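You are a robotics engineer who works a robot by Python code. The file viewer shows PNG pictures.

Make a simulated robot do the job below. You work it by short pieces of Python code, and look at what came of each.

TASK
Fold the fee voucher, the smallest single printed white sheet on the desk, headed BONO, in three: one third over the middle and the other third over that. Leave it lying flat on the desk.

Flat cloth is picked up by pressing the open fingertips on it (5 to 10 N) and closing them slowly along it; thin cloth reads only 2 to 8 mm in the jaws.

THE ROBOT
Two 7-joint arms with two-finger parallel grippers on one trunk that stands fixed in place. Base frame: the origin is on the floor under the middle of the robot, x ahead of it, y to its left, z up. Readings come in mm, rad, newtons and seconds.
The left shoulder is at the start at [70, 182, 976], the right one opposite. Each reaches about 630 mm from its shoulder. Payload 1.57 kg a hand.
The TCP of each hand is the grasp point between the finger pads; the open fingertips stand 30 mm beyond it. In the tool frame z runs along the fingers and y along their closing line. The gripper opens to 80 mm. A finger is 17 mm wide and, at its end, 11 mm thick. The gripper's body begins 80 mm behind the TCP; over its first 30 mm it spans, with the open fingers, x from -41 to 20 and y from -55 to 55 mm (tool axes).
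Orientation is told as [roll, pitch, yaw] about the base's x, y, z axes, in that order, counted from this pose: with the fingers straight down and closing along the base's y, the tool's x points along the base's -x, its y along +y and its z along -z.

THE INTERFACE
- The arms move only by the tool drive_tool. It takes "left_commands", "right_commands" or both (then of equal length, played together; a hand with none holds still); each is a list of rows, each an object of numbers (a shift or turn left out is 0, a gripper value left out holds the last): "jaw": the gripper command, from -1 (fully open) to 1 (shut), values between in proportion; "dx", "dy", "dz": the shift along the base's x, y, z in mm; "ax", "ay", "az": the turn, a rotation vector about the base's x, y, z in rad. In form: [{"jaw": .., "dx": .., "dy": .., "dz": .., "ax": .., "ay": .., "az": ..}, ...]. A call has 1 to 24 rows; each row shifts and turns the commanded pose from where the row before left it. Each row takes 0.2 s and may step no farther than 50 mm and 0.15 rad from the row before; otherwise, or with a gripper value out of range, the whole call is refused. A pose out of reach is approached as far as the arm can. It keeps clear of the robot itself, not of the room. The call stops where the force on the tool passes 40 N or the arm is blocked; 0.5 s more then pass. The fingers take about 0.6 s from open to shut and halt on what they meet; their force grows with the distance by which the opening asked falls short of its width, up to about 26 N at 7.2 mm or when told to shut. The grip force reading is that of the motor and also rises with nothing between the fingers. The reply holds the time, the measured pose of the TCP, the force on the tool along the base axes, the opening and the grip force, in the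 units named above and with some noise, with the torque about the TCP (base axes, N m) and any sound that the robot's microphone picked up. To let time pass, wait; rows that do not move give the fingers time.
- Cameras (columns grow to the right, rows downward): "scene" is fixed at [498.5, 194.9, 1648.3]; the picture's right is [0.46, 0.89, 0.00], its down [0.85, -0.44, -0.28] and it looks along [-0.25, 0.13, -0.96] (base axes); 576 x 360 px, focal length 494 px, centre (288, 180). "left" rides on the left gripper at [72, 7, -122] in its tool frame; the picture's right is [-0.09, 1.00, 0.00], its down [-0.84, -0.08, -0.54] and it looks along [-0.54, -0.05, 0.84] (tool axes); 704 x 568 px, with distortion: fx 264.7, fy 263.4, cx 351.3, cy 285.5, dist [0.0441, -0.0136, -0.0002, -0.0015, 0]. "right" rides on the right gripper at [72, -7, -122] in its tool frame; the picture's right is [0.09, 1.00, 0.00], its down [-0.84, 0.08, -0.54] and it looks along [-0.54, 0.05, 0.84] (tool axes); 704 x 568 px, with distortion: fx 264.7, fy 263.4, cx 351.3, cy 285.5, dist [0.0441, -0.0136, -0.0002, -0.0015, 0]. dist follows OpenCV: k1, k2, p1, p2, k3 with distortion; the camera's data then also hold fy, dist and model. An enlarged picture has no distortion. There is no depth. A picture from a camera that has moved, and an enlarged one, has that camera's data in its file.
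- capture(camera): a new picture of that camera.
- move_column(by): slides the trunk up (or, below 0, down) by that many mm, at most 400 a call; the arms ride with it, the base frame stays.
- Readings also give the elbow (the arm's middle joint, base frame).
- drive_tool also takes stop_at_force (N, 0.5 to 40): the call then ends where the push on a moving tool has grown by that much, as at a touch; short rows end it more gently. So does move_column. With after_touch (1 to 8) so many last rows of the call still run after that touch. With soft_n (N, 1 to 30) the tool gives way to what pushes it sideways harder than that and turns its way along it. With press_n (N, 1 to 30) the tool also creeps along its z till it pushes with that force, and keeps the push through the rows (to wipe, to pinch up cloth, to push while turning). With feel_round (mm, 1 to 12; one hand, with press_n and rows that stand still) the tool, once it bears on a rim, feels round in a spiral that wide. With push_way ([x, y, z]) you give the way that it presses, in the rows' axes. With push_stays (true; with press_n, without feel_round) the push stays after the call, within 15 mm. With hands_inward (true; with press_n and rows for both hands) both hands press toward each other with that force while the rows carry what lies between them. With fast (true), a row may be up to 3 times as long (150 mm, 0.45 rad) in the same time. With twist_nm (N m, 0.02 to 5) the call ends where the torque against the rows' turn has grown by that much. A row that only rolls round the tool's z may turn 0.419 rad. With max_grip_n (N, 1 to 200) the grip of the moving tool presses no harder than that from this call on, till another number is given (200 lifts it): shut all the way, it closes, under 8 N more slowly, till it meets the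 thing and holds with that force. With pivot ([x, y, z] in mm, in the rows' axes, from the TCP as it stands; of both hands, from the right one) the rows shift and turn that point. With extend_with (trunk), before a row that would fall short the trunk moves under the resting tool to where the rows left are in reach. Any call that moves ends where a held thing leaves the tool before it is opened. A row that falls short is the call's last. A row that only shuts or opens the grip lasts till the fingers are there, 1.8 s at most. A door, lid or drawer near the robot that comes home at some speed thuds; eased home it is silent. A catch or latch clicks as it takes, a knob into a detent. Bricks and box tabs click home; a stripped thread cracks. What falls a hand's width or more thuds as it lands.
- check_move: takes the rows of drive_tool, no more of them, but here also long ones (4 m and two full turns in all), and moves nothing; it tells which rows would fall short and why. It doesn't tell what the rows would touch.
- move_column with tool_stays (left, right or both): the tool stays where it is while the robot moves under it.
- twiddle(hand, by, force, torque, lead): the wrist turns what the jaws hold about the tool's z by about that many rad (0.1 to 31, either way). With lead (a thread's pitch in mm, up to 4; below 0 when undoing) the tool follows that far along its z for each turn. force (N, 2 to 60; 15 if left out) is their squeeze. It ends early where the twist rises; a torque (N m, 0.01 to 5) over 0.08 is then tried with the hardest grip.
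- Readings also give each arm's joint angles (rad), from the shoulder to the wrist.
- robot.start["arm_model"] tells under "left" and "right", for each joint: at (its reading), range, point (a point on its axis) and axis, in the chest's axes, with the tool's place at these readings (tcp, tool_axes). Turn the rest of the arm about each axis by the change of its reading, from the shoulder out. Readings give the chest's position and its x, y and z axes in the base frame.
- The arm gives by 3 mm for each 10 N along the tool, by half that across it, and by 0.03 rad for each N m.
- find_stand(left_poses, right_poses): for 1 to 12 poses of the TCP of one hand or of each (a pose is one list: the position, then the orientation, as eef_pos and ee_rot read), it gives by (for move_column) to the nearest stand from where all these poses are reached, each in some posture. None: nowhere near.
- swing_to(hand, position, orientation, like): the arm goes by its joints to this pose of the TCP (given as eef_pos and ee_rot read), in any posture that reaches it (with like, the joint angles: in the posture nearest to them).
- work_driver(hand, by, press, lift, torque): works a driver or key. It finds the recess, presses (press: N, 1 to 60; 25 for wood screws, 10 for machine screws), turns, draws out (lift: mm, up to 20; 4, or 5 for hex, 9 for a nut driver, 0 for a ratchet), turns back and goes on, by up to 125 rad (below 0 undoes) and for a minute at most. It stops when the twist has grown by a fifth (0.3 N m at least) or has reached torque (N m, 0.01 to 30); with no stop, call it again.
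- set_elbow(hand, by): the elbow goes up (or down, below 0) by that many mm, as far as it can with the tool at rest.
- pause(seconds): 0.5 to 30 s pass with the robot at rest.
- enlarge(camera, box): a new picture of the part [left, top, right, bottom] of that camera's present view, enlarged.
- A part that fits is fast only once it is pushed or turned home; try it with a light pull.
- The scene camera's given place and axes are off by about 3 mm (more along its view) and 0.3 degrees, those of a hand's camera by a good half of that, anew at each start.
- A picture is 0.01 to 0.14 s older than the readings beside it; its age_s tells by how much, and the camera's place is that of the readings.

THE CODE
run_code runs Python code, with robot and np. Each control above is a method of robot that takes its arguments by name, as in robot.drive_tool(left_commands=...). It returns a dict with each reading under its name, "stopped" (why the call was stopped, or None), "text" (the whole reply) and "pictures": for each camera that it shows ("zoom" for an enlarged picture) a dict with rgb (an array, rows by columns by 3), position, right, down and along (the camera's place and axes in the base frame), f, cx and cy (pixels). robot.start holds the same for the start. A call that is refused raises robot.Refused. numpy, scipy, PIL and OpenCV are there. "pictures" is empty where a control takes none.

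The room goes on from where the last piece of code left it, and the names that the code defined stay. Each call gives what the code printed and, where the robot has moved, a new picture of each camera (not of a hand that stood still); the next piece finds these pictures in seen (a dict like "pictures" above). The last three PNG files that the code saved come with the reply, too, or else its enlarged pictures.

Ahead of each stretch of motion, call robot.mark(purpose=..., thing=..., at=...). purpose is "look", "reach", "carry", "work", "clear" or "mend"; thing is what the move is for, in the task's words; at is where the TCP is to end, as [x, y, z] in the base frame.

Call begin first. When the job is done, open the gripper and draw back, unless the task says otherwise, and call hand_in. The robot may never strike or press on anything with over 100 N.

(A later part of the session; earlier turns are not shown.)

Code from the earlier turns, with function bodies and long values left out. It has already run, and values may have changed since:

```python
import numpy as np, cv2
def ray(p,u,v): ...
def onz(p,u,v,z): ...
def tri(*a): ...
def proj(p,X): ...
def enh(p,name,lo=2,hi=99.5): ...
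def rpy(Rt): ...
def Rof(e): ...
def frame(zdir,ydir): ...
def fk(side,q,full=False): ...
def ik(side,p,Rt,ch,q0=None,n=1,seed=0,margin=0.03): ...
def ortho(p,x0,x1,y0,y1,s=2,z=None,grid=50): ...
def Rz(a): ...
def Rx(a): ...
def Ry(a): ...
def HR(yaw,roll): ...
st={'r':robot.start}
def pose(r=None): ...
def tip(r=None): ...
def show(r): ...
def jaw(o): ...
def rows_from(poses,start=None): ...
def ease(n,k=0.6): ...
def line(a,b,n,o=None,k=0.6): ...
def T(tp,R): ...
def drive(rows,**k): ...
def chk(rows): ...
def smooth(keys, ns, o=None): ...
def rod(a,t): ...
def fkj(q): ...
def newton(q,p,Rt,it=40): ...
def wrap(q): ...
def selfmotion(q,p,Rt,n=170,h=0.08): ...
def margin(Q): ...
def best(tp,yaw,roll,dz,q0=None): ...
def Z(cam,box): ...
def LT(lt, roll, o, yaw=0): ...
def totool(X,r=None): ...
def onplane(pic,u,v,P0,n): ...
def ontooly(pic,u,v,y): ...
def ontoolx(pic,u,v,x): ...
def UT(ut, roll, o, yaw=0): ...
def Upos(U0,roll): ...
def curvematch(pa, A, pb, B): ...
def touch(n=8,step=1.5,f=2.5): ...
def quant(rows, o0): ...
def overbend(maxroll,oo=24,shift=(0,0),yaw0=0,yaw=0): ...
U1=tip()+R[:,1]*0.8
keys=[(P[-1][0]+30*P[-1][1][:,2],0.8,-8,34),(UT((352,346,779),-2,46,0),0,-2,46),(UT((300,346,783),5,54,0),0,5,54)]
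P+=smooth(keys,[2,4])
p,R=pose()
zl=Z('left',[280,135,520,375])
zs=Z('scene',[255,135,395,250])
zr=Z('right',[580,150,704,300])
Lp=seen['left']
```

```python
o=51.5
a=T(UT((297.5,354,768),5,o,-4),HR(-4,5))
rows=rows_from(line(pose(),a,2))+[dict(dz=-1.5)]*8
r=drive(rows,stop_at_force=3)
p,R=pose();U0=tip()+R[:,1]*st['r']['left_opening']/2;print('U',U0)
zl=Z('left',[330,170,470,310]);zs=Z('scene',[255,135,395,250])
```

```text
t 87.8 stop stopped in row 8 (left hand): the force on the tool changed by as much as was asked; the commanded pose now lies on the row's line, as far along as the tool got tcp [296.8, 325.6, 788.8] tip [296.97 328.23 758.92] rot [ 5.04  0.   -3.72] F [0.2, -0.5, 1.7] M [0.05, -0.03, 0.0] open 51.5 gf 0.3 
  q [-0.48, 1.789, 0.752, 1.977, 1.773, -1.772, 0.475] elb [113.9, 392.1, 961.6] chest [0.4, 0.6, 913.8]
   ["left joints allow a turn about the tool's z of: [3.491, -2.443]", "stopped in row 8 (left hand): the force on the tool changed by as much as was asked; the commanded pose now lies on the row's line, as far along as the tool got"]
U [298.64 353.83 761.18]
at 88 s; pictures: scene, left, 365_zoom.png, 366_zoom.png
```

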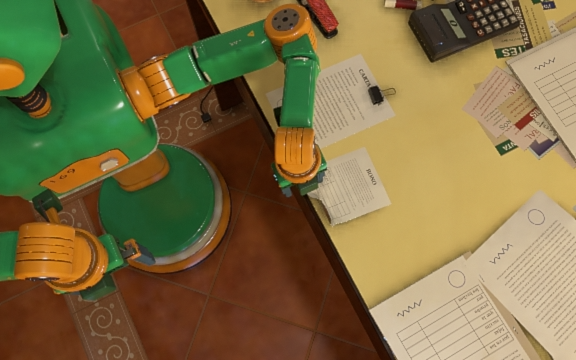

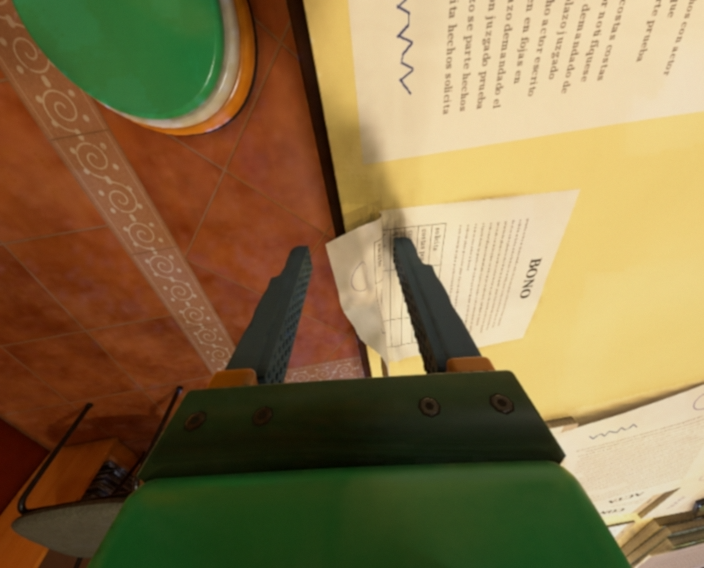

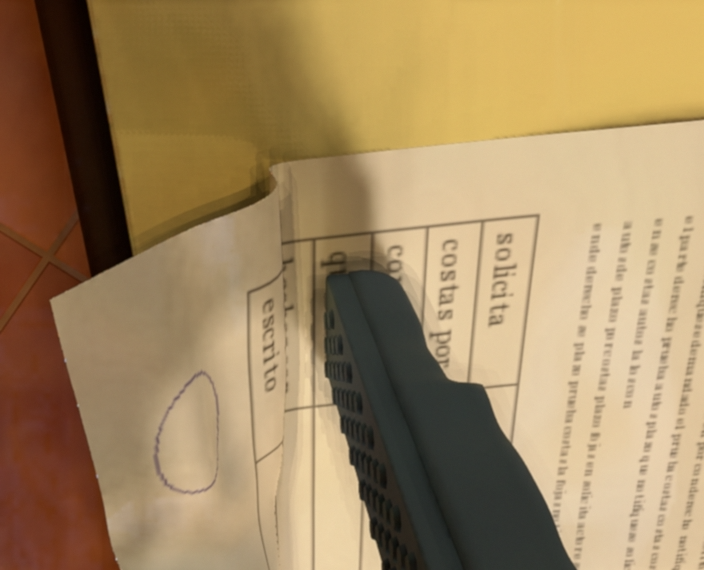

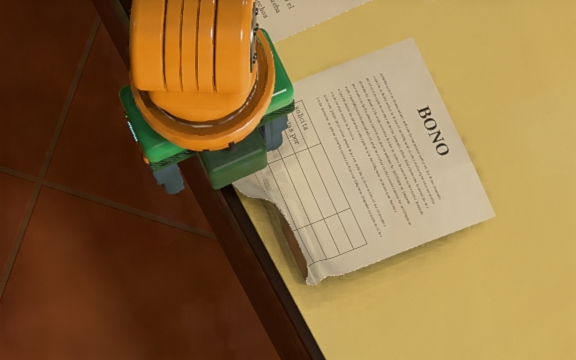

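```python
p,R=pose();o=51.5;U0=tip()+R[:,1]*o/2
y0=-3.7;y1=1.5;U1=np.array([303,328.3,U0[2]])
P=[T(UT(U0,5,o,y0),HR(y0,5))+(None,)]
for t,oo in zip(ease(6),(None,None,47,42,37,32)):
    yy=y0+(y1-y0)*t;rr=5+(33-5)*t
    P.append(T(UT(U0+(U1-U0)*t,rr,oo or o,yy),HR(yy,rr))+(oo,))
P+=[T(UT(U1,rr,max(oo-1,1.4),y1),HR(y1,rr))+(oo,) for rr,oo in [(33,27),(33,22),(33,17),(33,12.5),(32,8),(31,4),(30,0),(30,0)]]
rows=rows_from(P);c=chk(rows)
if 'every row' in c['text']:
    robot.mark(purpose='work',thing="fee voucher's first fold, left half",at=list(P[-1][0]))
    drive(rows,press_n=4.5)
    p,R=pose();print('U',tip()+R[:,1]*st['r']['left_opening']/2)
    zl=Z('left',[280,135,520,375]); zs=Z('scene',[255,135,395,250])
```

```text
every row is in reach
t 91.2 stop None tcp [301.9, 311.9, 787.2] tip [301.48 326.98 761.27] rot [30.19  0.23  1.2 ] F [0.0, -1.3, 4.0] M [0.01, 0.0, 0.04] open 1.7 gf 9.1 
  q [-0.62, 2.213, 0.691, 2.145, 1.688, -1.707, 0.958] elb [167.7, 347.1, 1020.0] chest [0.3, -0.1, 913.9]
   ["left joints allow a turn about the tool's z of: [3.84, -2.094]"]
U [301.47 327.72 761.7 ]
at 91 s; pictures: scene, left, 370_zoom.png, 371_zoom.png
```

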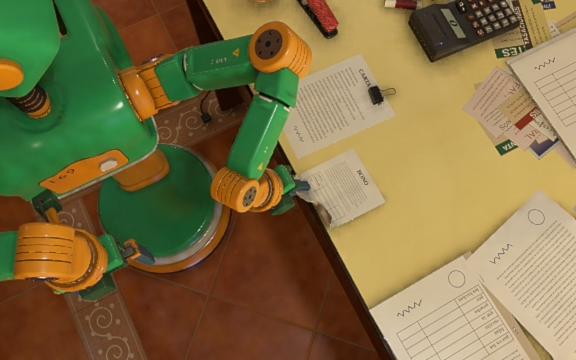

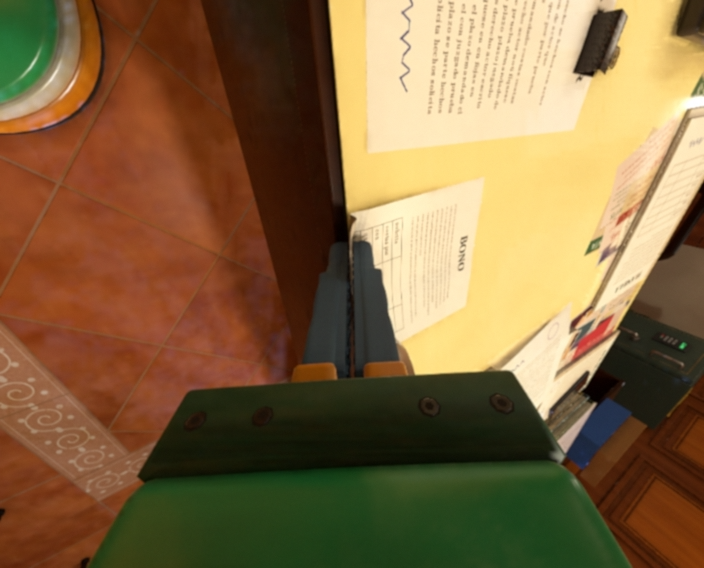

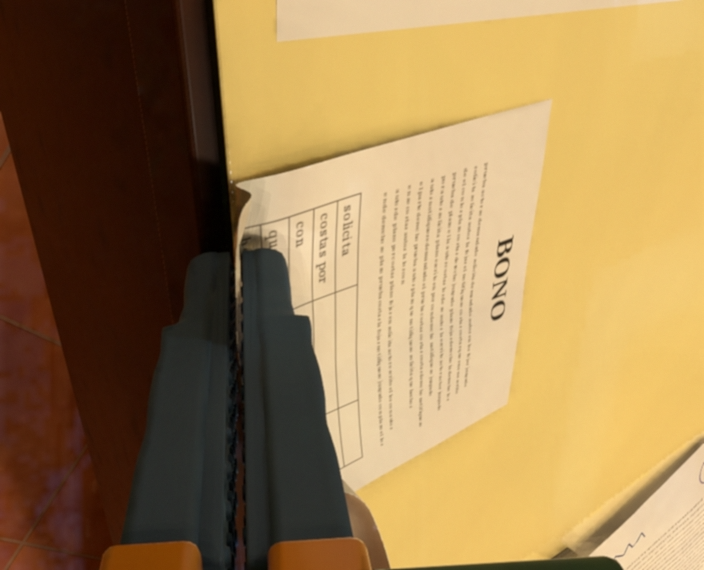

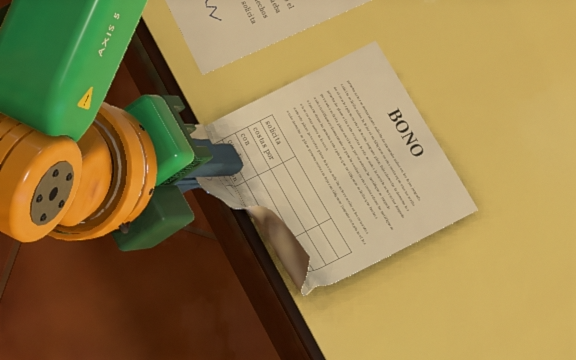

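```python
keys=[(tip(),1.2,30.2,0),((302,329,763.8),1,22,0),((303,337,763.3),0.5,2,0),((303,344,764.8),0,-24,0)]
P=smooth(keys,[2,3,4])
robot.mark(purpose='work',thing="fee voucher's first fold, left half",at=list(P[-1][0]))
drive(rows_from(P))
zl=Z('left',[280,135,520,375]); zs=Z('scene',[255,135,395,250]); zr=Z('right',[580,150,704,300])
```

```text
t 93.4 stop None tcp [302.6, 357.6, 793.2] tip [302.61 345.07 765.94] rot [-24.69  -0.06  -0.06] F [-0.2, -0.7, 6.3] M [0.0, 0.02, -0.05] open 1.7 gf 9.0 
  q [-0.504, 1.73, 0.661, 1.339, 2.11, -1.787, -0.049] elb [110.0, 397.2, 944.6] chest [-0.3, -0.2, 913.9]
   ["left joints allow a turn about the tool's z of: [2.967, -3.491]"]
at 93 s; pictures: scene, left, 374_zoom.png, 375_zoom.png, 376_zoom.png
```

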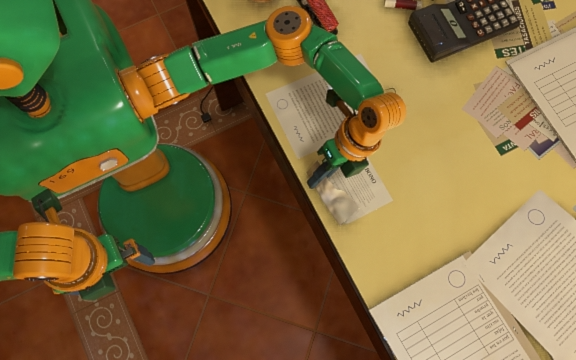

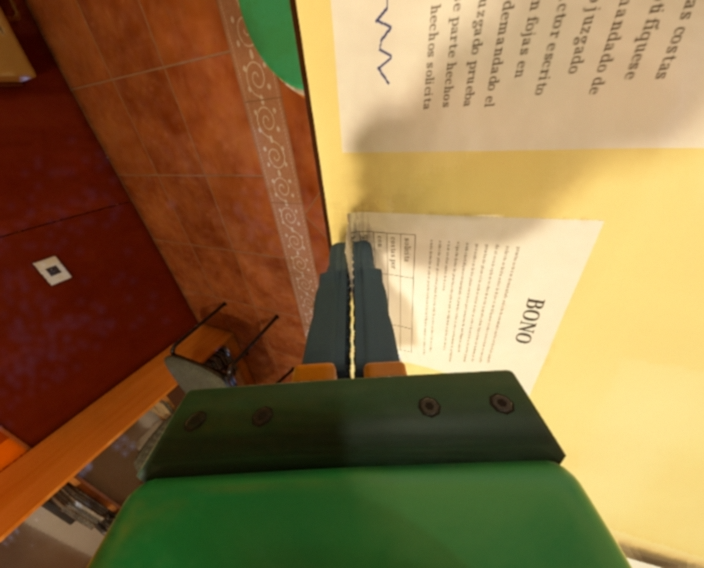

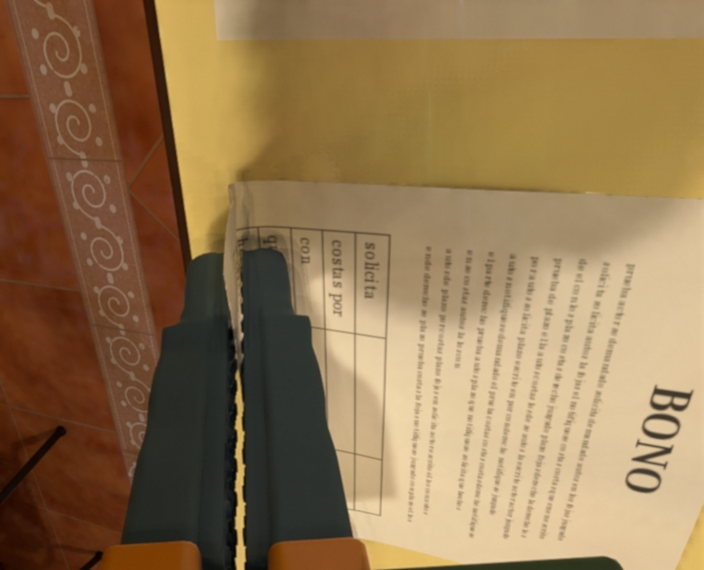

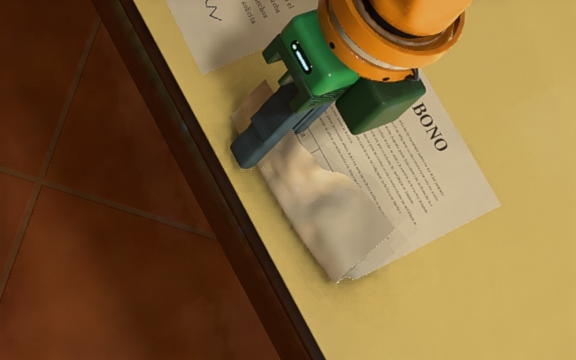

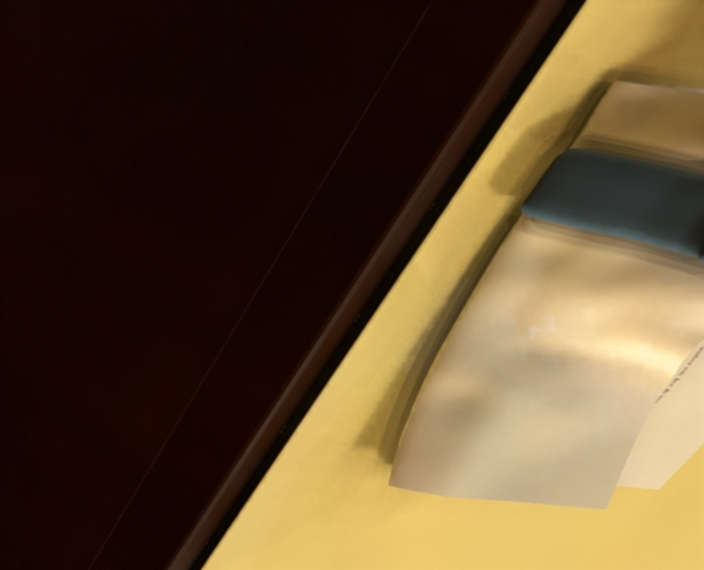

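```python
Lp=seen['left']
TR=tri((zr,657,490),(zs,501,204))[0];RF=tri((zr,389,484),(zs,337,283))[0];BR=tri((zr,606,508),(zs,396,228))[0];LF=tri((zr,611,82),(zl,231,183))[0];TL=onz(Lp,603,221,762)
print('TR',TR,'RF',RF,'BR',BR,'LF',LF,'TL',TL)
print('right base',np.linalg.norm(TR-RF),'right flap',np.linalg.norm(BR-RF),'left base',np.linalg.norm(TL-LF))
for uv in [(390,235),(356,233),(324,231),(292,229),(260,227)]: print(onz(zl,*uv,762))
z2=Z('left',[330,185,430,285]);z5=Z('scene',[300,180,380,235])
```

```text
TR [396.55 464.73 760.81] RF [395.67 352.93 776.15] BR [386.03 393.24 800.17] LF [277.06 344.42 766.24] TL [278.81 458.56 762.  ]
right base 112.84738574032426 right flap 47.90755399378617 left base 114.22852753563444
[290.77 382.54 762.  ]
[290.94 374.4  762.  ]
[291.08 366.41 762.  ]
[291.23 358.06 762.  ]
[291.38 349.34 762.  ]
at 93 s; pictures: 378_zoom.png, 379_zoom.png
```

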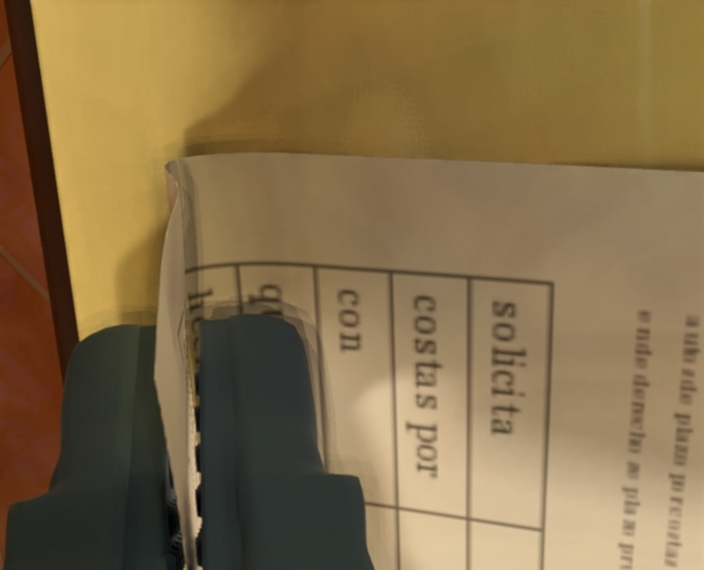

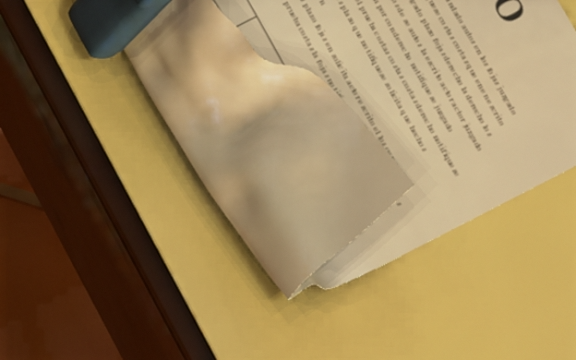

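```python
p,R=pose();U0=tip()+R[:,1]*0.8
P=[T(UT((x,y,z),rr,oo),HR(0,rr))+(oo,) for x,y,z,rr,oo in [(303,349,767.5,-24.5,9),(304,358,768.5,-24,20),(306,372,769,-23,36),(309,388,769,-22,54),(312,403,769,-22,70),(313,413,769,-22,80)]]
rows=rows_from(P);c=chk(rows)
if 'every row' in c['text']:
    robot.mark(purpose='work',thing="fee voucher's first third",at=list(P[-1][0]))
    drive(rows)
    touch(6)
    p,R=pose();print('U',tip()+R[:,1]*st['r']['left_opening']/2)
    zl=Z('left',[240,135,520,395]); zs=Z('scene',[255,135,395,250]); zr=Z('right',[580,150,704,300])
```

```text
every row is in reach
t 95.2 stop None tcp [311.7, 387.6, 809.2] tip [311.73 376.44 781.35] rot [-21.83   0.     0.17] F [0.5, -0.5, -0.4] M [0.0, 0.02, 0.02] open 79.6 gf 0.0 
  q [-0.578, 1.871, 0.656, 1.094, 2.143, -1.827, -0.204] elb [122.8, 388.1, 967.1] chest [1.3, 1.0, 912.8]
   ["left joints allow a turn about the tool's z of: [2.793, -3.491]"]
t 96.3 stop stopped in row 3 (left hand): the force on the tool changed by as much as was asked; the commanded pose now lies on the row's line, as far along as the tool got tcp [312.8, 387.2, 807.2] tip [312.75 376.16 779.31] rot [-21.6    0.17   0.17] F [-1.3, -0.2, 1.0] M [0.05, 0.02, -0.03] open 79.9 gf 0.2 
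  q [-0.581, 1.871, 0.654, 1.096, 2.143, -1.822, -0.206] elb [122.8, 388.1, 967.1] chest [1.1, 0.7, 912.8]
   ["left joints allow a turn about the tool's z of: [2.793, -3.491]", "stopped in row 3 (left hand): the force on the tool changed by as much as was asked; the commanded pose now lies on the row's line, as far along as the tool got"]
U [312.59 413.3  764.6 ]
at 96 s; pictures: scene, left, 383_zoom.png, 384_zoom.png, 385_zoom.png
```

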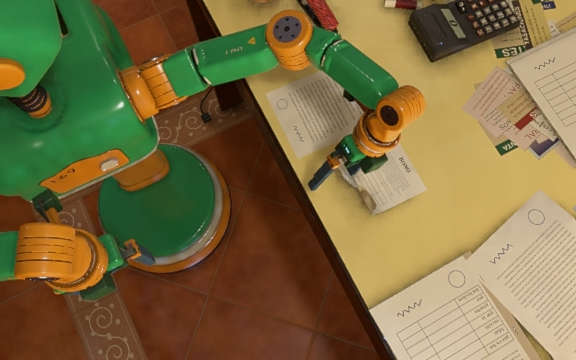

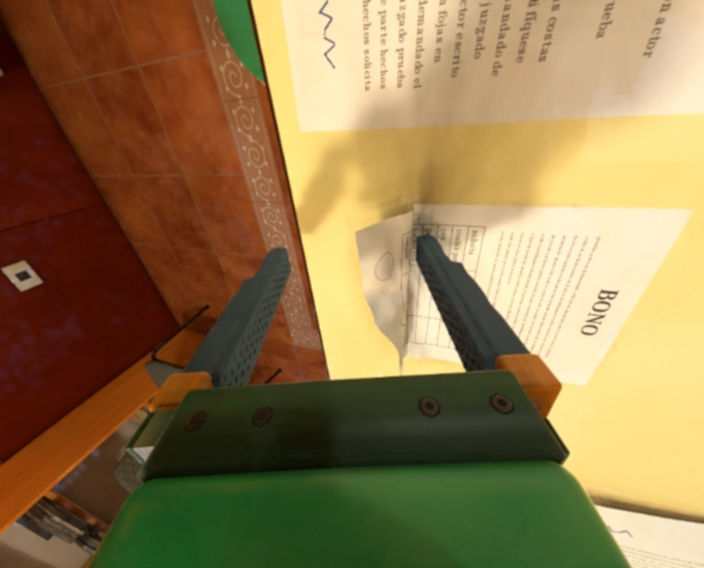

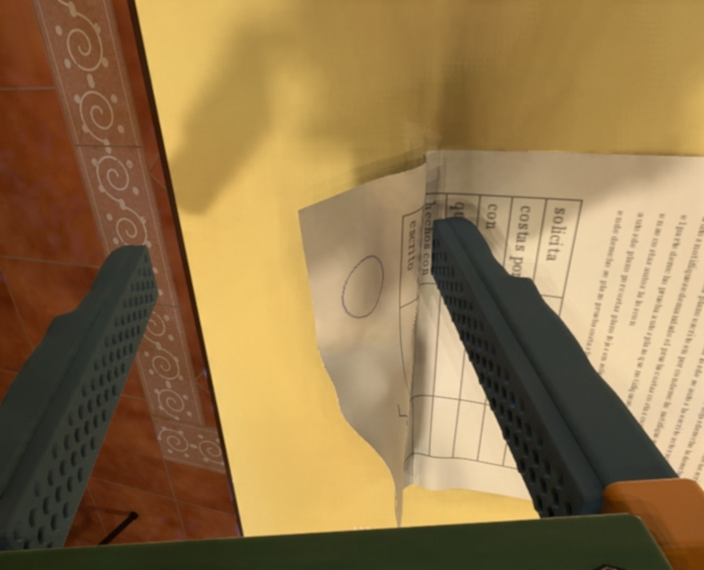

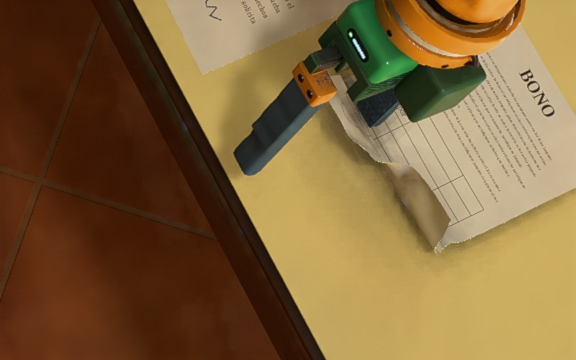

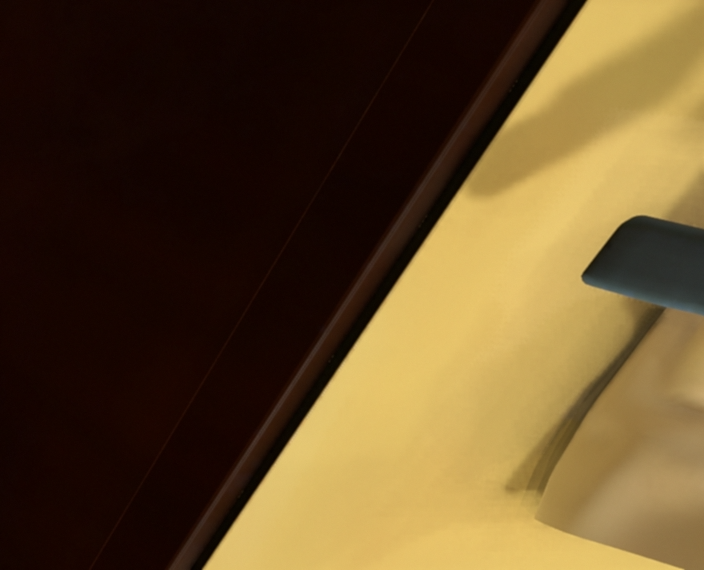

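```python
p,R=pose();o=79.9;U0=tip()+R[:,1]*o/2
U1=np.array([398,402,U0[2]])
P=[T(UT(U0,-21.6,o,0),HR(0,-21.6))]
for t in ease(15):
    yy=90*t;s_=min(1,t*1.0)
    P.append(T(UT(U0+(U1-U0)*(1-(1-t)**1.6),-21.6,o,yy),HR(yy,-21.6)))
rows=rows_from(P);c=chk(rows)
if 'every row' in c['text']:
    robot.mark(purpose='work',thing='fee voucher',at=list(P[-1][0]))
    drive(rows,press_n=4)
    p,R=pose();print('U',tip()+R[:,1]*st['r']['left_opening']/2)
    zl=Z('left',[240,135,560,395]); zs=Z('scene',[295,125,435,240])
```

```text
every row is in reach
t 99.9 stop None tcp [424.3, 401.8, 807.4] tip [435.15 401.79 779.43] rot [-21.2    0.06  90.07] F [-0.8, 0.2, 3.5] M [-0.04, 0.12, 0.04] open 79.8 gf 0.0 
  q [-0.555, 2.073, 0.45, 1.269, 2.046, -1.18, 1.506] elb [146.8, 366.2, 998.3] chest [1.3, 0.9, 912.2]
   ["left joints allow a turn about the tool's z of: [4.538, -1.571]"]
U [397.95 401.73 765.  ]
at 100 s; pictures: scene, left, 389_zoom.png, 390_zoom.png
```

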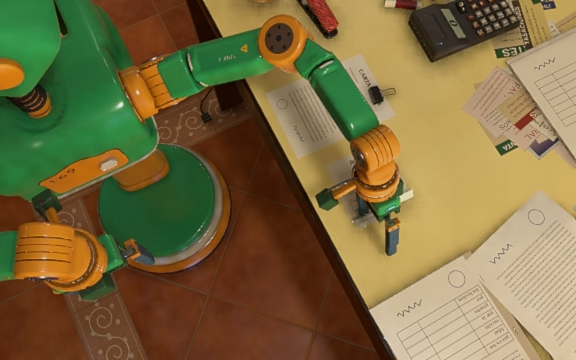

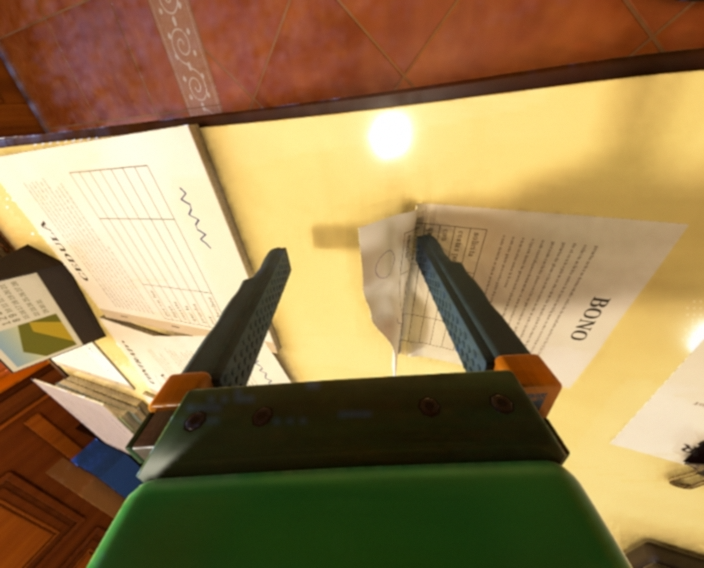

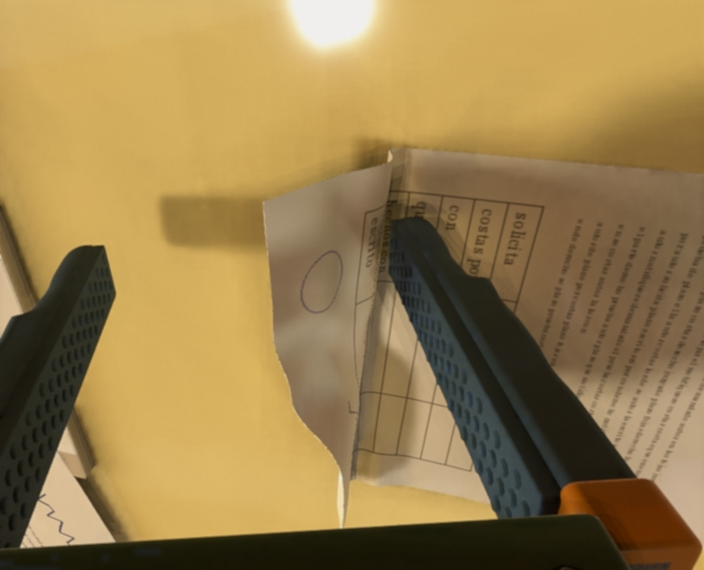

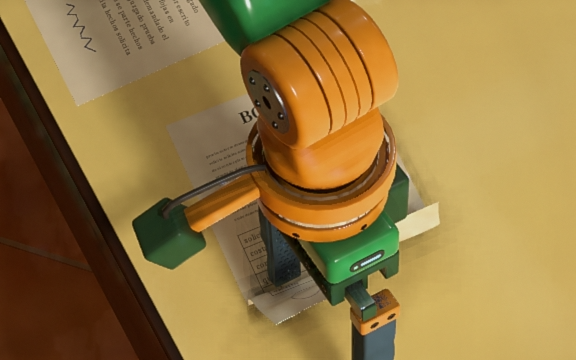

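```python
Lp=seen['left']
TL=tri((Lp,686,225),(zs,167,125))[0];print('TL',TL,onz(Lp,686,225,762),'LF',onz(zl,390,150,765),'t4',onz(zl,543,206,762),'c2',onz(zl,472,468,763),'BL',tri((zl,264,202),(zs,277,325)))
a=onz(zl,543,206,762);b=onz(zl,409,192,762);print(a,b,np.degrees(np.arctan2(*(a-b)[[1,0]])))
o=79.8
keys=[(tip(),90,-21.2,o),(UT((394,404,778),-21,o,90),90,-21,o),(UT((345,424,778),-21,o,89),89,-21,o),(UT((332,430,770),-21,o,89),89,-21,o)]
P=[x[:2] for x in smooth(keys,[2,4,2])]
robot.mark(purpose='work',thing="fee voucher's first third",at=list(P[-1][0]))
drive(rows_from(P))
touch(7)
p,R=pose();print('U',tip()+R[:,1]*st['r']['left_opening']/2)
zl=Z('left',[200,105,560,395]); zs=Z('scene',[295,125,435,240])
```

```text
TL [277.4  388.91 750.86] [283.59 384.24 762.  ] LF [398.   375.33 765.  ] t4 [359.75 389.7  762.  ] c2 [366.27 483.84 763.  ] BL (array([420.69, 377.74, 798.95]), [np.float64(0.10767344667538686), np.float64(0.10767344667534431)])
[359.75 389.7  762.  ] [392.94 387.46 762.  ] 176.13547584933855
t 101.9 stop None tcp [360.7, 429.7, 810.6] tip [371.63 429.36 782.66] rot [-21.37   0.23  88.81] F [0.5, 0.4, -0.1] M [0.01, 0.02, 0.01] open 80.0 gf 0.1 
  q [0.031, 1.698, 0.258, 1.491, 1.707, -1.492, 1.504] elb [91.4, 397.1, 944.8] chest [2.1, 1.7, 913.4]
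   ["left joints allow a turn about the tool's z of: [4.363, -1.571]"]
t 103.2 stop stopped in row 4 (left hand): the force on the tool changed by as much as was asked; the commanded pose now lies on the row's line, as far along as the tool got tcp [358.4, 429.4, 807.6] tip [369.22 429.09 779.62] rot [-21.14   0.17  88.81] F [-0.5, -0.5, 1.4] M [-0.02, 0.06, 0.04] open 79.5 gf 0.1 
  q [0.038, 1.682, 0.251, 1.496, 1.691, -1.497, 1.504] elb [91.0, 398.5, 947.5] chest [2.0, 1.3, 913.4]
   ["left joints allow a turn about the tool's z of: [4.363, -1.571]", "stopped in row 4 (left hand): the force on the tool changed by as much as was asked; the commanded pose now lies on the row's line, as far along as the tool got"]
U [332.15 429.82 765.28]
at 103 s; pictures: scene, left, 394_zoom.png, 395_zoom.png
```

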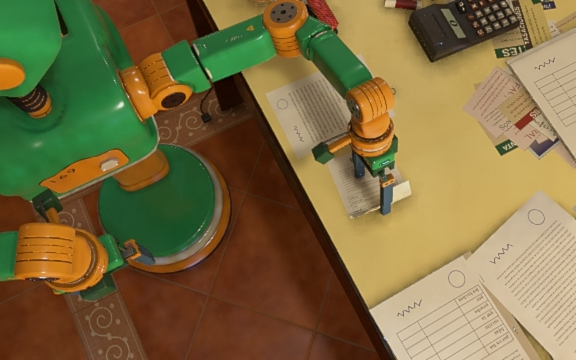

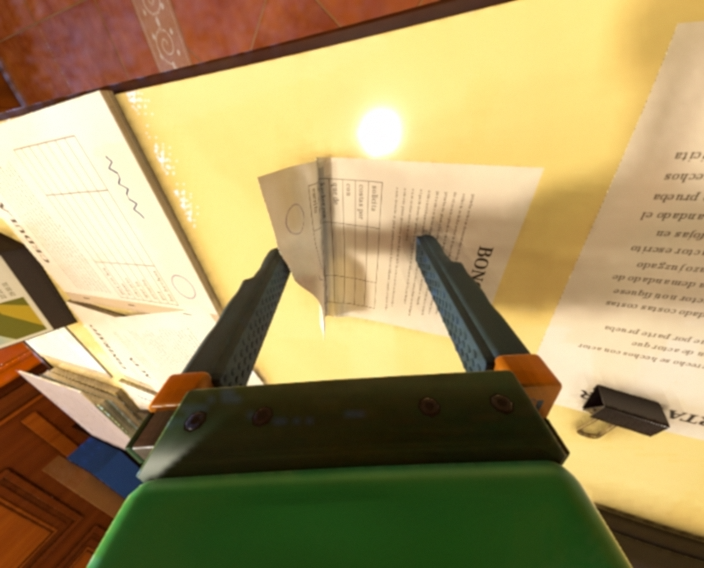

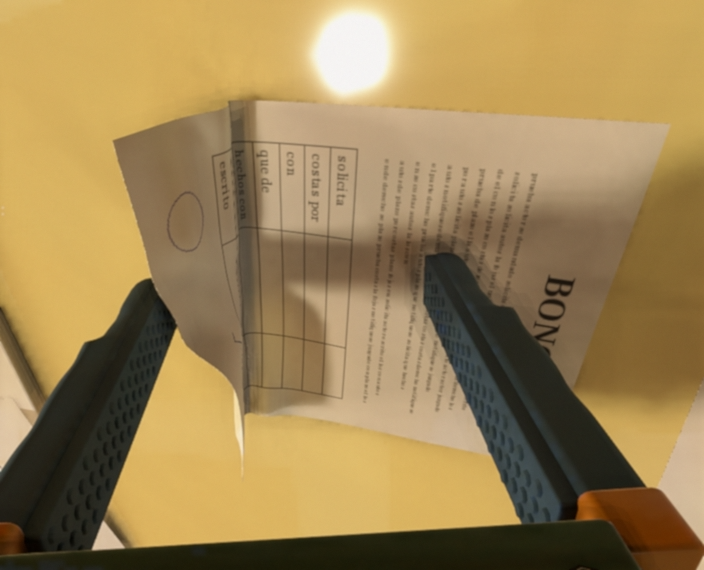

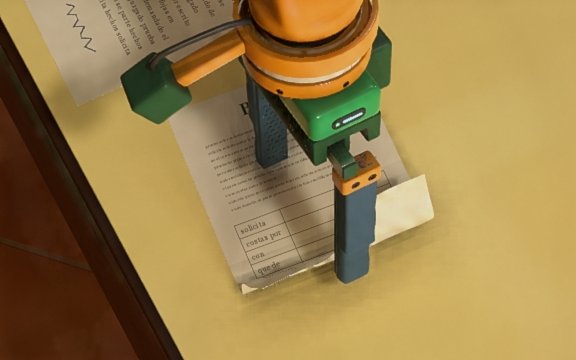

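```python
def hU(roll):  # height of the inner pad's edge over its flat-contact height, measured
    return 0.19*max(0,-roll)
p,R=pose();U0=tip()+R[:,1]*79.5/2;yw=88.8
ZC=761.0
def book(U0,yw,seq,D):
    P=[]
    for d,h in seq:
        rr=0
        for k in range(5): rr=-np.degrees(np.arctan2(h-hU(rr),D-d))
        oo=np.hypot(h-hU(rr),D-d)
        P.append(T(UT((U0[0],U0[1],ZC+hU(rr)),rr,oo,yw),HR(yw,rr))+(oo,))
    return P
P=[(p,R,None)]+book(U0,yw,[(-6,33),(1,33),(8,32),(15,29),(21,25),(26,20),(30,14),(33,8),(33.5,4),(33.5,2.5)],62)
rows=quant(rows_from(P),79.5);c=chk(rows)
if 'every row' in c['text']:
    robot.mark(purpose='work',thing="fee voucher's first third",at=list(P[-1][0]))
    drive(rows,press_n=6)
    p,R=pose();print('U',tip()+R[:,1]*st['r']['left_opening']/2)
    zl=Z('left',[220,105,540,375]); zs=Z('scene',[295,125,435,240])
```

```text
every row is in reach
t 106.0 stop None tcp [344.9, 431.1, 793.8] tip [346.76 431.16 763.86] rot [-3.55 -0.17 89.04] F [0.0, -0.6, -0.2] M [0.01, -0.01, 0.0] open 29.9 gf 0.2 
  q [-0.447, 2.049, 0.3, 1.225, 2.044, -1.48, 1.379] elb [134.7, 371.6, 1000.7] chest [2.3, 1.3, 913.4]
   ["left joints allow a turn about the tool's z of: [4.363, -1.92]"]
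U [331.84 431.41 762.93]
at 106 s; pictures: scene, left, 399_zoom.png, 400_zoom.png
```

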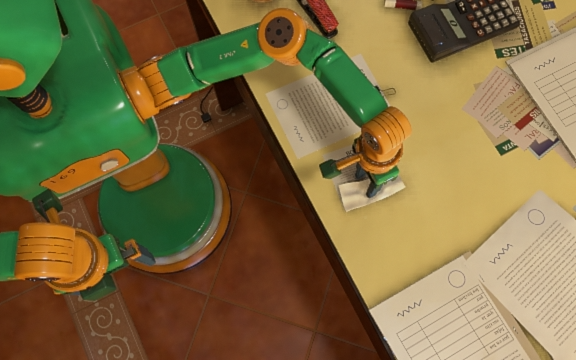

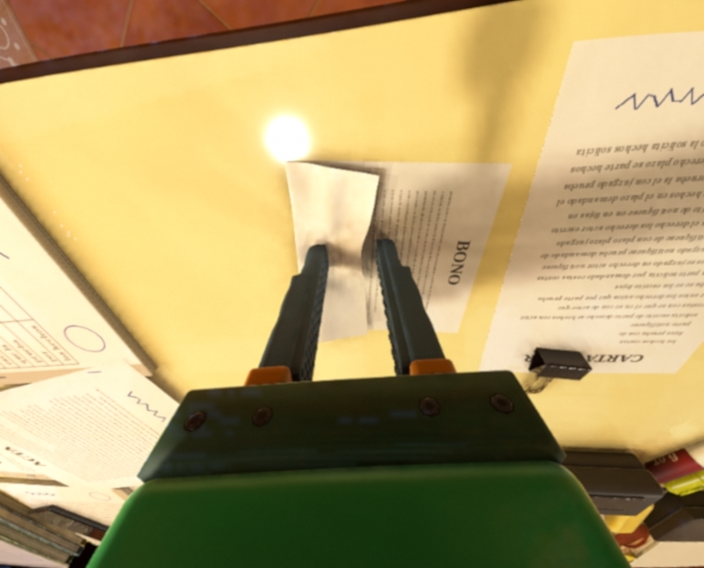

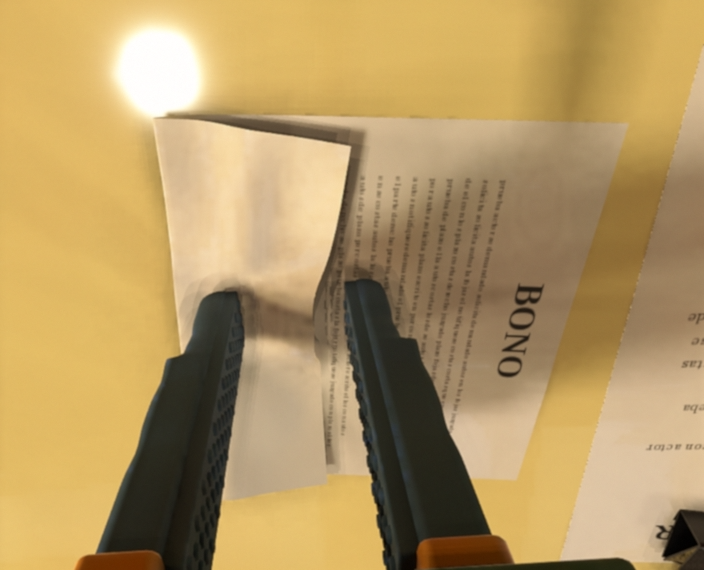

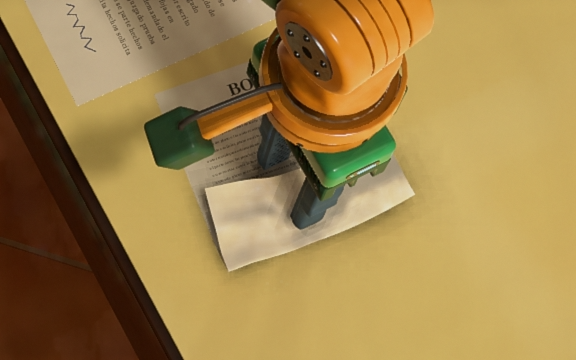

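```python
for n,a,b in [('LF',(153,118),(228,271)),('RF',(229,500),(415,194)),('BL',(350,146),(204,187)),('TL',(627,124),(157,93))]: print(n,tri((zl,*a),(zs,*b)))
print('TL',onz(zl,627,124,762),'TR',onz(zl,520,478,762),'midfold',onz(zl,176,290,768))
```

```text
LF (array([376.4 , 376.05, 764.63]), [np.float64(0.3494867493443909), np.float64(0.3494867493445564)])
RF (array([382.15, 498.84, 769.83]), [np.float64(5.59902236899345), np.float64(5.599022368993486)])
BL (array([328.47, 384.41, 780.41]), [np.float64(0.15405549817645428), np.float64(0.15405549817640604)])
TL (array([258.21, 391.96, 755.59]), [np.float64(0.9965620494350205), np.float64(0.9965620494349046)])
TL [261.33 389.63 762.  ] TR [273.92 505.47 762.  ] midfold [379.94 421.13 768.  ]
at 106 s; pictures: none, as the robot has not moved
```

```python
keys=[(tip(),89,-3.5,29.9),((350,432,785),82,-2,29.9),((370,435,805),35,0,14),((377,436,797),-5,0,3)]
P=smooth(keys,[2,6,5]);rows=quant(rows_from(P),29.9);c=chk(rows)
if 'every row' in c['text']:
    robot.mark(purpose='reach',thing="fee voucher's first crease",at=[377,436,792])
    drive(rows)
    zl=Z('left',[230,135,470,375]); zs=Z('scene',[295,125,435,240])
```

```text
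every row is in reach
Traceback (most recent call last):
  File "code73", line 6, in <module>
    drive(rows)
    ~~~~~^^^^^^
  File "code8", line 29, in drive
    r=robot.drive_tool(left_commands=rows,**k); show(r); return r
Refused: row 6 steps farther than a row can; nothing moved
at 106 s; pictures: scene
```

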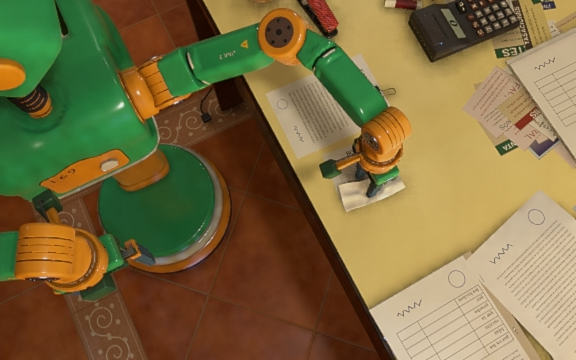

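```python
def maxstep(rows): return max(np.linalg.norm([r.get('ax',0),r.get('ay',0),r.get('az',0)]) for r in rows),max(np.linalg.norm([r.get('dx',0),r.get('dy',0),r.get('dz',0)]) for r in rows)
P=smooth(keys,[2,7,7]);rows=quant(rows_from(P),29.9);print(maxstep(rows))
drive(rows)
zl=Z('left',[230,135,470,375]); zs=Z('scene',[295,125,435,240])
```

```text
(np.float64(0.13197147964880548), np.float64(12.1384287138454))
t 109.5 stop None tcp [379.3, 435.1, 826.3] tip [379.13 434.9  796.3 ] rot [-0.4   0.29 -4.93] F [-0.2, -0.2, 0.4] M [0.01, 0.0, 0.01] open 5.9 gf 0.1 
  q [-0.923, 2.314, 0.646, 0.539, 2.138, -1.737, -0.525] elb [208.4, 333.3, 996.1] chest [2.6, 1.4, 913.4]
   ["left joints allow a turn about the tool's z of: [2.443, -3.665]"]
at 110 s; pictures: scene, left, 406_zoom.png, 407_zoom.png
```

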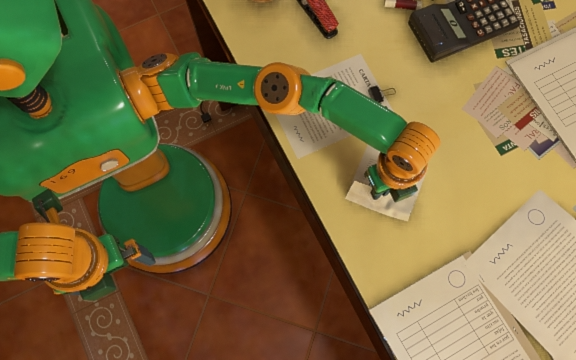

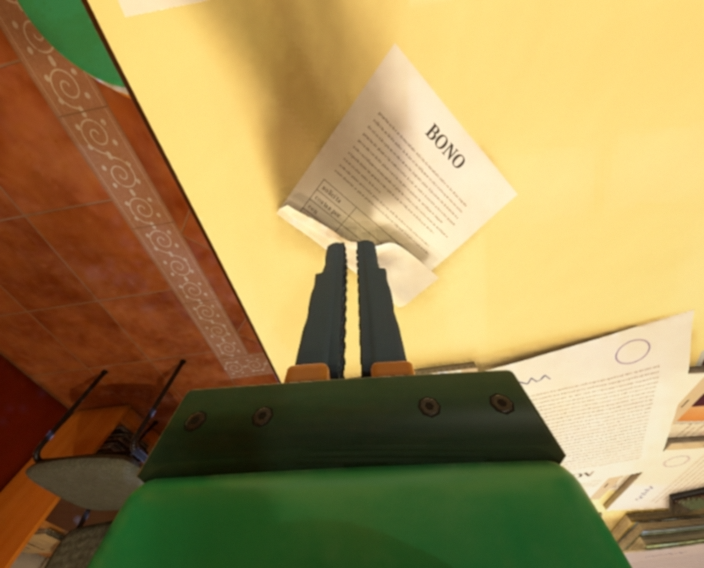

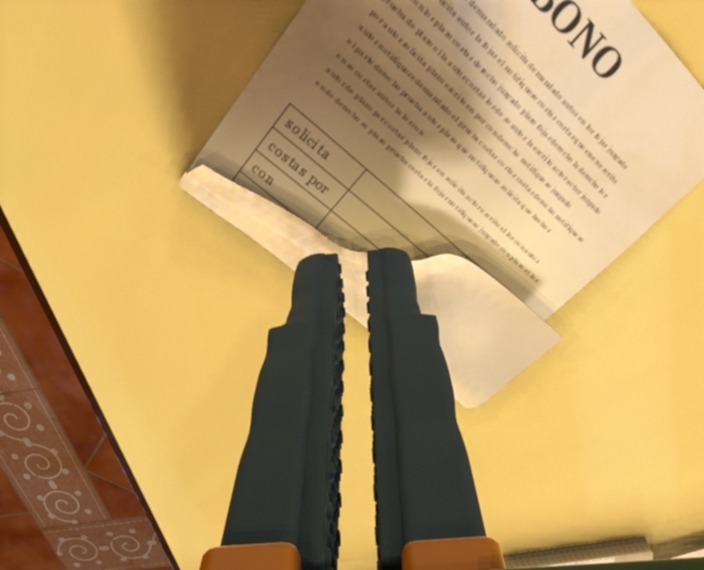

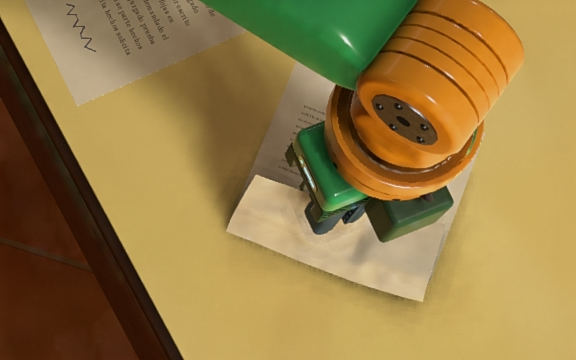

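```python
Lp=seen['left']
for n,a,b in [('LF',(179,184),(226,231)),('RF',(471,406),(423,301)),('BL',(196,165),(256,175)),('BR',(560,337),(445,238))]: print(n,tri((zl,*a),(zs,*b)))
print('TL',onz(Lp,396,44,762),'TR',onz(Lp,518,194,762),'t4',onz(zl,290,104,762))
```

```text
LF (array([355.2 , 386.75, 764.47]), [np.float64(0.6186863252239339), np.float64(0.6186863252239698)])
RF (array([444.3 , 464.56, 774.96]), [np.float64(0.041381335936599574), np.float64(0.04138133593652531)])
BL (array([341.21, 407.36, 808.54]), [np.float64(0.27462430562185114), np.float64(0.2746243056217895)])
BR (array([418.62, 493.53, 779.55]), [np.float64(0.08150354828256774), np.float64(0.08150354828272437)])
TL [282.75 476.54 762.  ] TR [372.72 550.56 762.  ] t4 [340.11 424.24 762.  ]
at 110 s; pictures: none, as the robot has not moved
```

```python
keys=[(tip(),-4.9,-0.4,5.9),((374,441,783),-4.9,0,5.9),((371,445,769),-4.9,0,5.9)]
P=[x[:2] for x in smooth(keys,[2,2])]
robot.mark(purpose='work',thing="fee voucher's first third",at=[371,445,792])
drive(rows_from(P)); touch(7)
t0_=tip();z=t0_[2]
keys=[(t0_,-4.9,0,6),((368,420,z),60,0,6),((345,385,z),135.7,0,6)]
P=[x[:2] for x in smooth(keys,[9,10])];rows=[dict(dz=0)]+rows_from(P);print(maxstep(rows))
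if maxstep(rows)[0]>0.148:
    P=[x[:2] for x in smooth(keys,[11,12])];rows=[dict(dz=0)]+rows_from(P);print(maxstep(rows))
c=chk(rows)
if 'every row' in c['text']:
    robot.mark(purpose='work',thing='fee voucher',at=list(P[-1][0]))
    drive(rows,press_n=6)
    zl=Z('left',[200,115,500,385]); zs=Z('scene',[255,135,395,250]); zr=Z('right',[560,150,704,300])
```

```text
t 110.7 stop None tcp [369.3, 445.4, 798.9] tip [369.31 445.46 768.9 ] rot [ 0.11  0.   -5.16] F [-0.6, 0.4, 0.0] M [0.03, 0.01, 0.0] open 5.9 gf 0.0 
  q [-0.862, 2.192, 0.611, 0.761, 2.082, -1.62, -0.457] elb [187.0, 352.7, 990.0] chest [2.5, 1.5, 913.4]
   ["left joints allow a turn about the tool's z of: [2.443, -3.665]"]
t 112.7 stop stopped in row 7 (left hand): the force on the tool changed by as much as was asked; the commanded pose now lies on the row's line, as far along as the tool got tcp [369.3, 445.1, 791.8] tip [369.37 445.21 761.8 ] rot [ 0.23 -0.11 -5.16] F [0.5, 0.4, 2.5] M [0.03, 0.01, -0.02] open 5.9 gf 0.1 
  q [-0.864, 2.173, 0.607, 0.798, 2.075, -1.592, -0.442] elb [185.8, 353.3, 984.9] chest [2.9, 1.3, 913.1]
   ["left joints allow a turn about the tool's z of: [2.443, -3.665]", "stopped in row 7 (left hand): the force on the tool changed by as much as was asked; the commanded pose now lies on the row's line, as far along as the tool got"]
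(np.float64(0.17581937930039587), np.float64(5.682685404822679))
(np.float64(0.14632223677902495), np.float64(4.7361081611903))
every row is in reach
t 117.8 stop None tcp [345.6, 385.1, 791.6] tip [345.6  385.18 761.6 ] rot [ -0.11  -0.11 135.5 ] F [1.8, 1.6, 6.4] M [0.04, -0.03, -0.03] open 5.8 gf 0.0 
  q [-0.433, 2.164, 0.23, 1.393, 2.145, -1.426, 2.347] elb [143.6, 363.2, 1017.4] chest [2.4, 0.9, 913.2]
   ["left joints allow a turn about the tool's z of: [5.411, -0.873]"]
at 118 s; pictures: scene, left, 413_zoom.png, 414_zoom.png, 415_zoom.png
```

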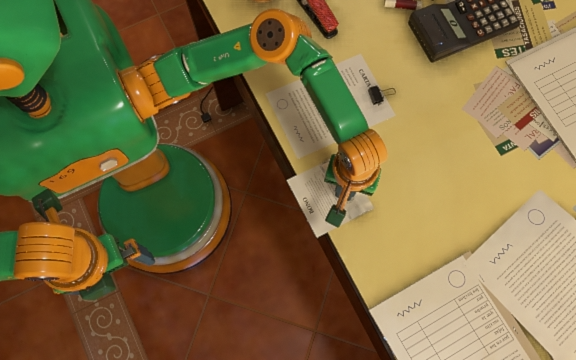

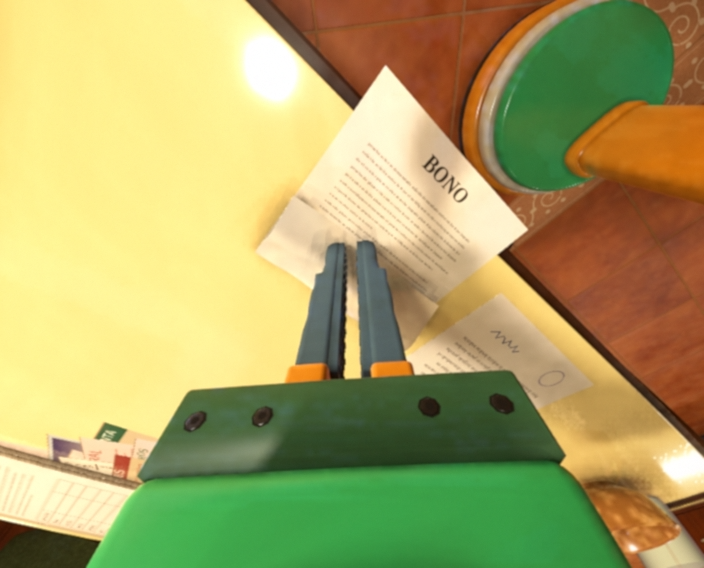

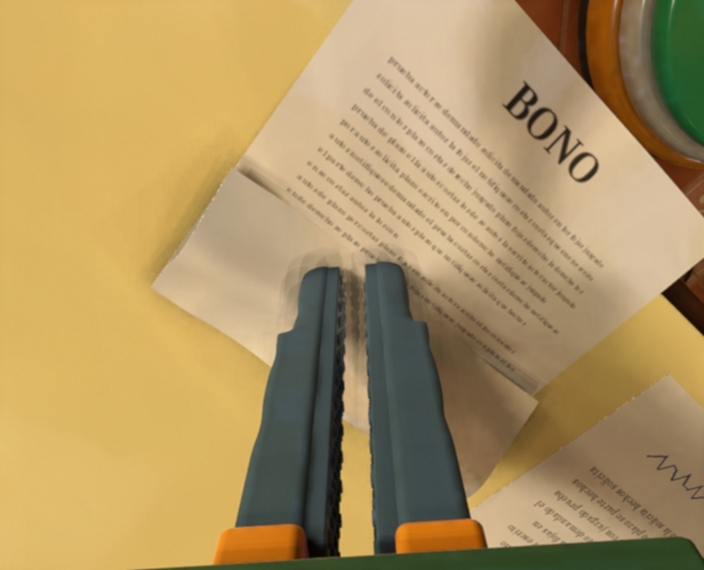

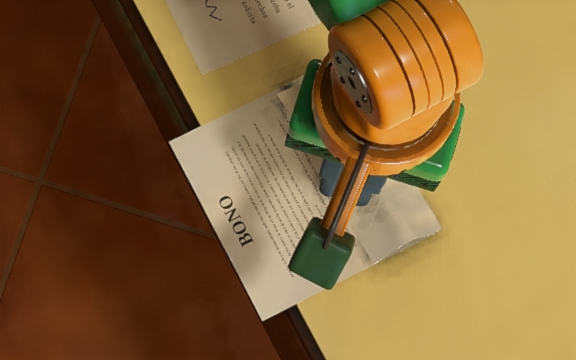

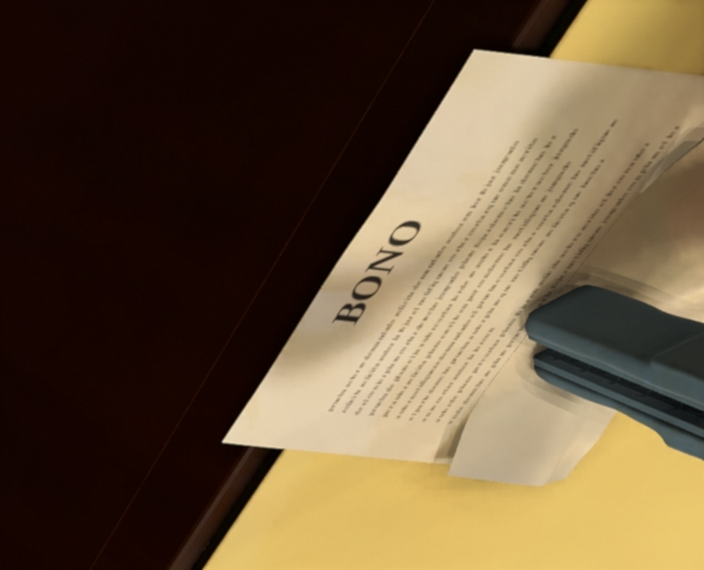

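```python
Lp=seen['left']
print('TL',tri((Lp,386,65),(zs,263,321),(zr,221,441)))
print('TR',tri((Lp,528,230),(zs,168,141),(zr,474,49)))
print('BL',tri((zl,233,168),(zr,449,475),(zs,372,262)))
print('LF',tri((zl,151,287),(zs,441,230)))
print('BR',tri((zl,537,402),(zs,277,93)))
print('RF',onz(zl,478,492,770),'mid fold',onz(zl,345,420,768),onz(zl,275,365,768))
z5=Z('scene',[330,180,390,225]);z4=Z('right',[650,220,704,285])
```

```text
TL (array([392.2 , 306.36, 760.99]), [np.float64(1.985083134000141), np.float64(1.9273424893012945), np.float64(0.1252820932206612)])
TR (array([272.25, 306.61, 761.21]), [np.float64(1.1955189111386895), np.float64(0.7446556615219196), np.float64(1.0741271890043667)])
BL (array([392.19, 376.49, 771.55]), [np.float64(2.243401007624396), np.float64(0.49865177629099044), np.float64(1.9283101383904342)])
LF (array([391.27, 428.36, 751.52]), [np.float64(1.8431769894086332), np.float64(1.8431769894084797)])
BR (array([278.55, 374.95, 773.12]), [np.float64(1.9533232602852624), np.float64(1.9533232602852808)])
RF [260.46 413.73 770.  ] mid fold [316.82 420.42 768.  ] [347.28 417.68 768.  ]
at 118 s; pictures: 417_zoom.png, 418_zoom.png
```

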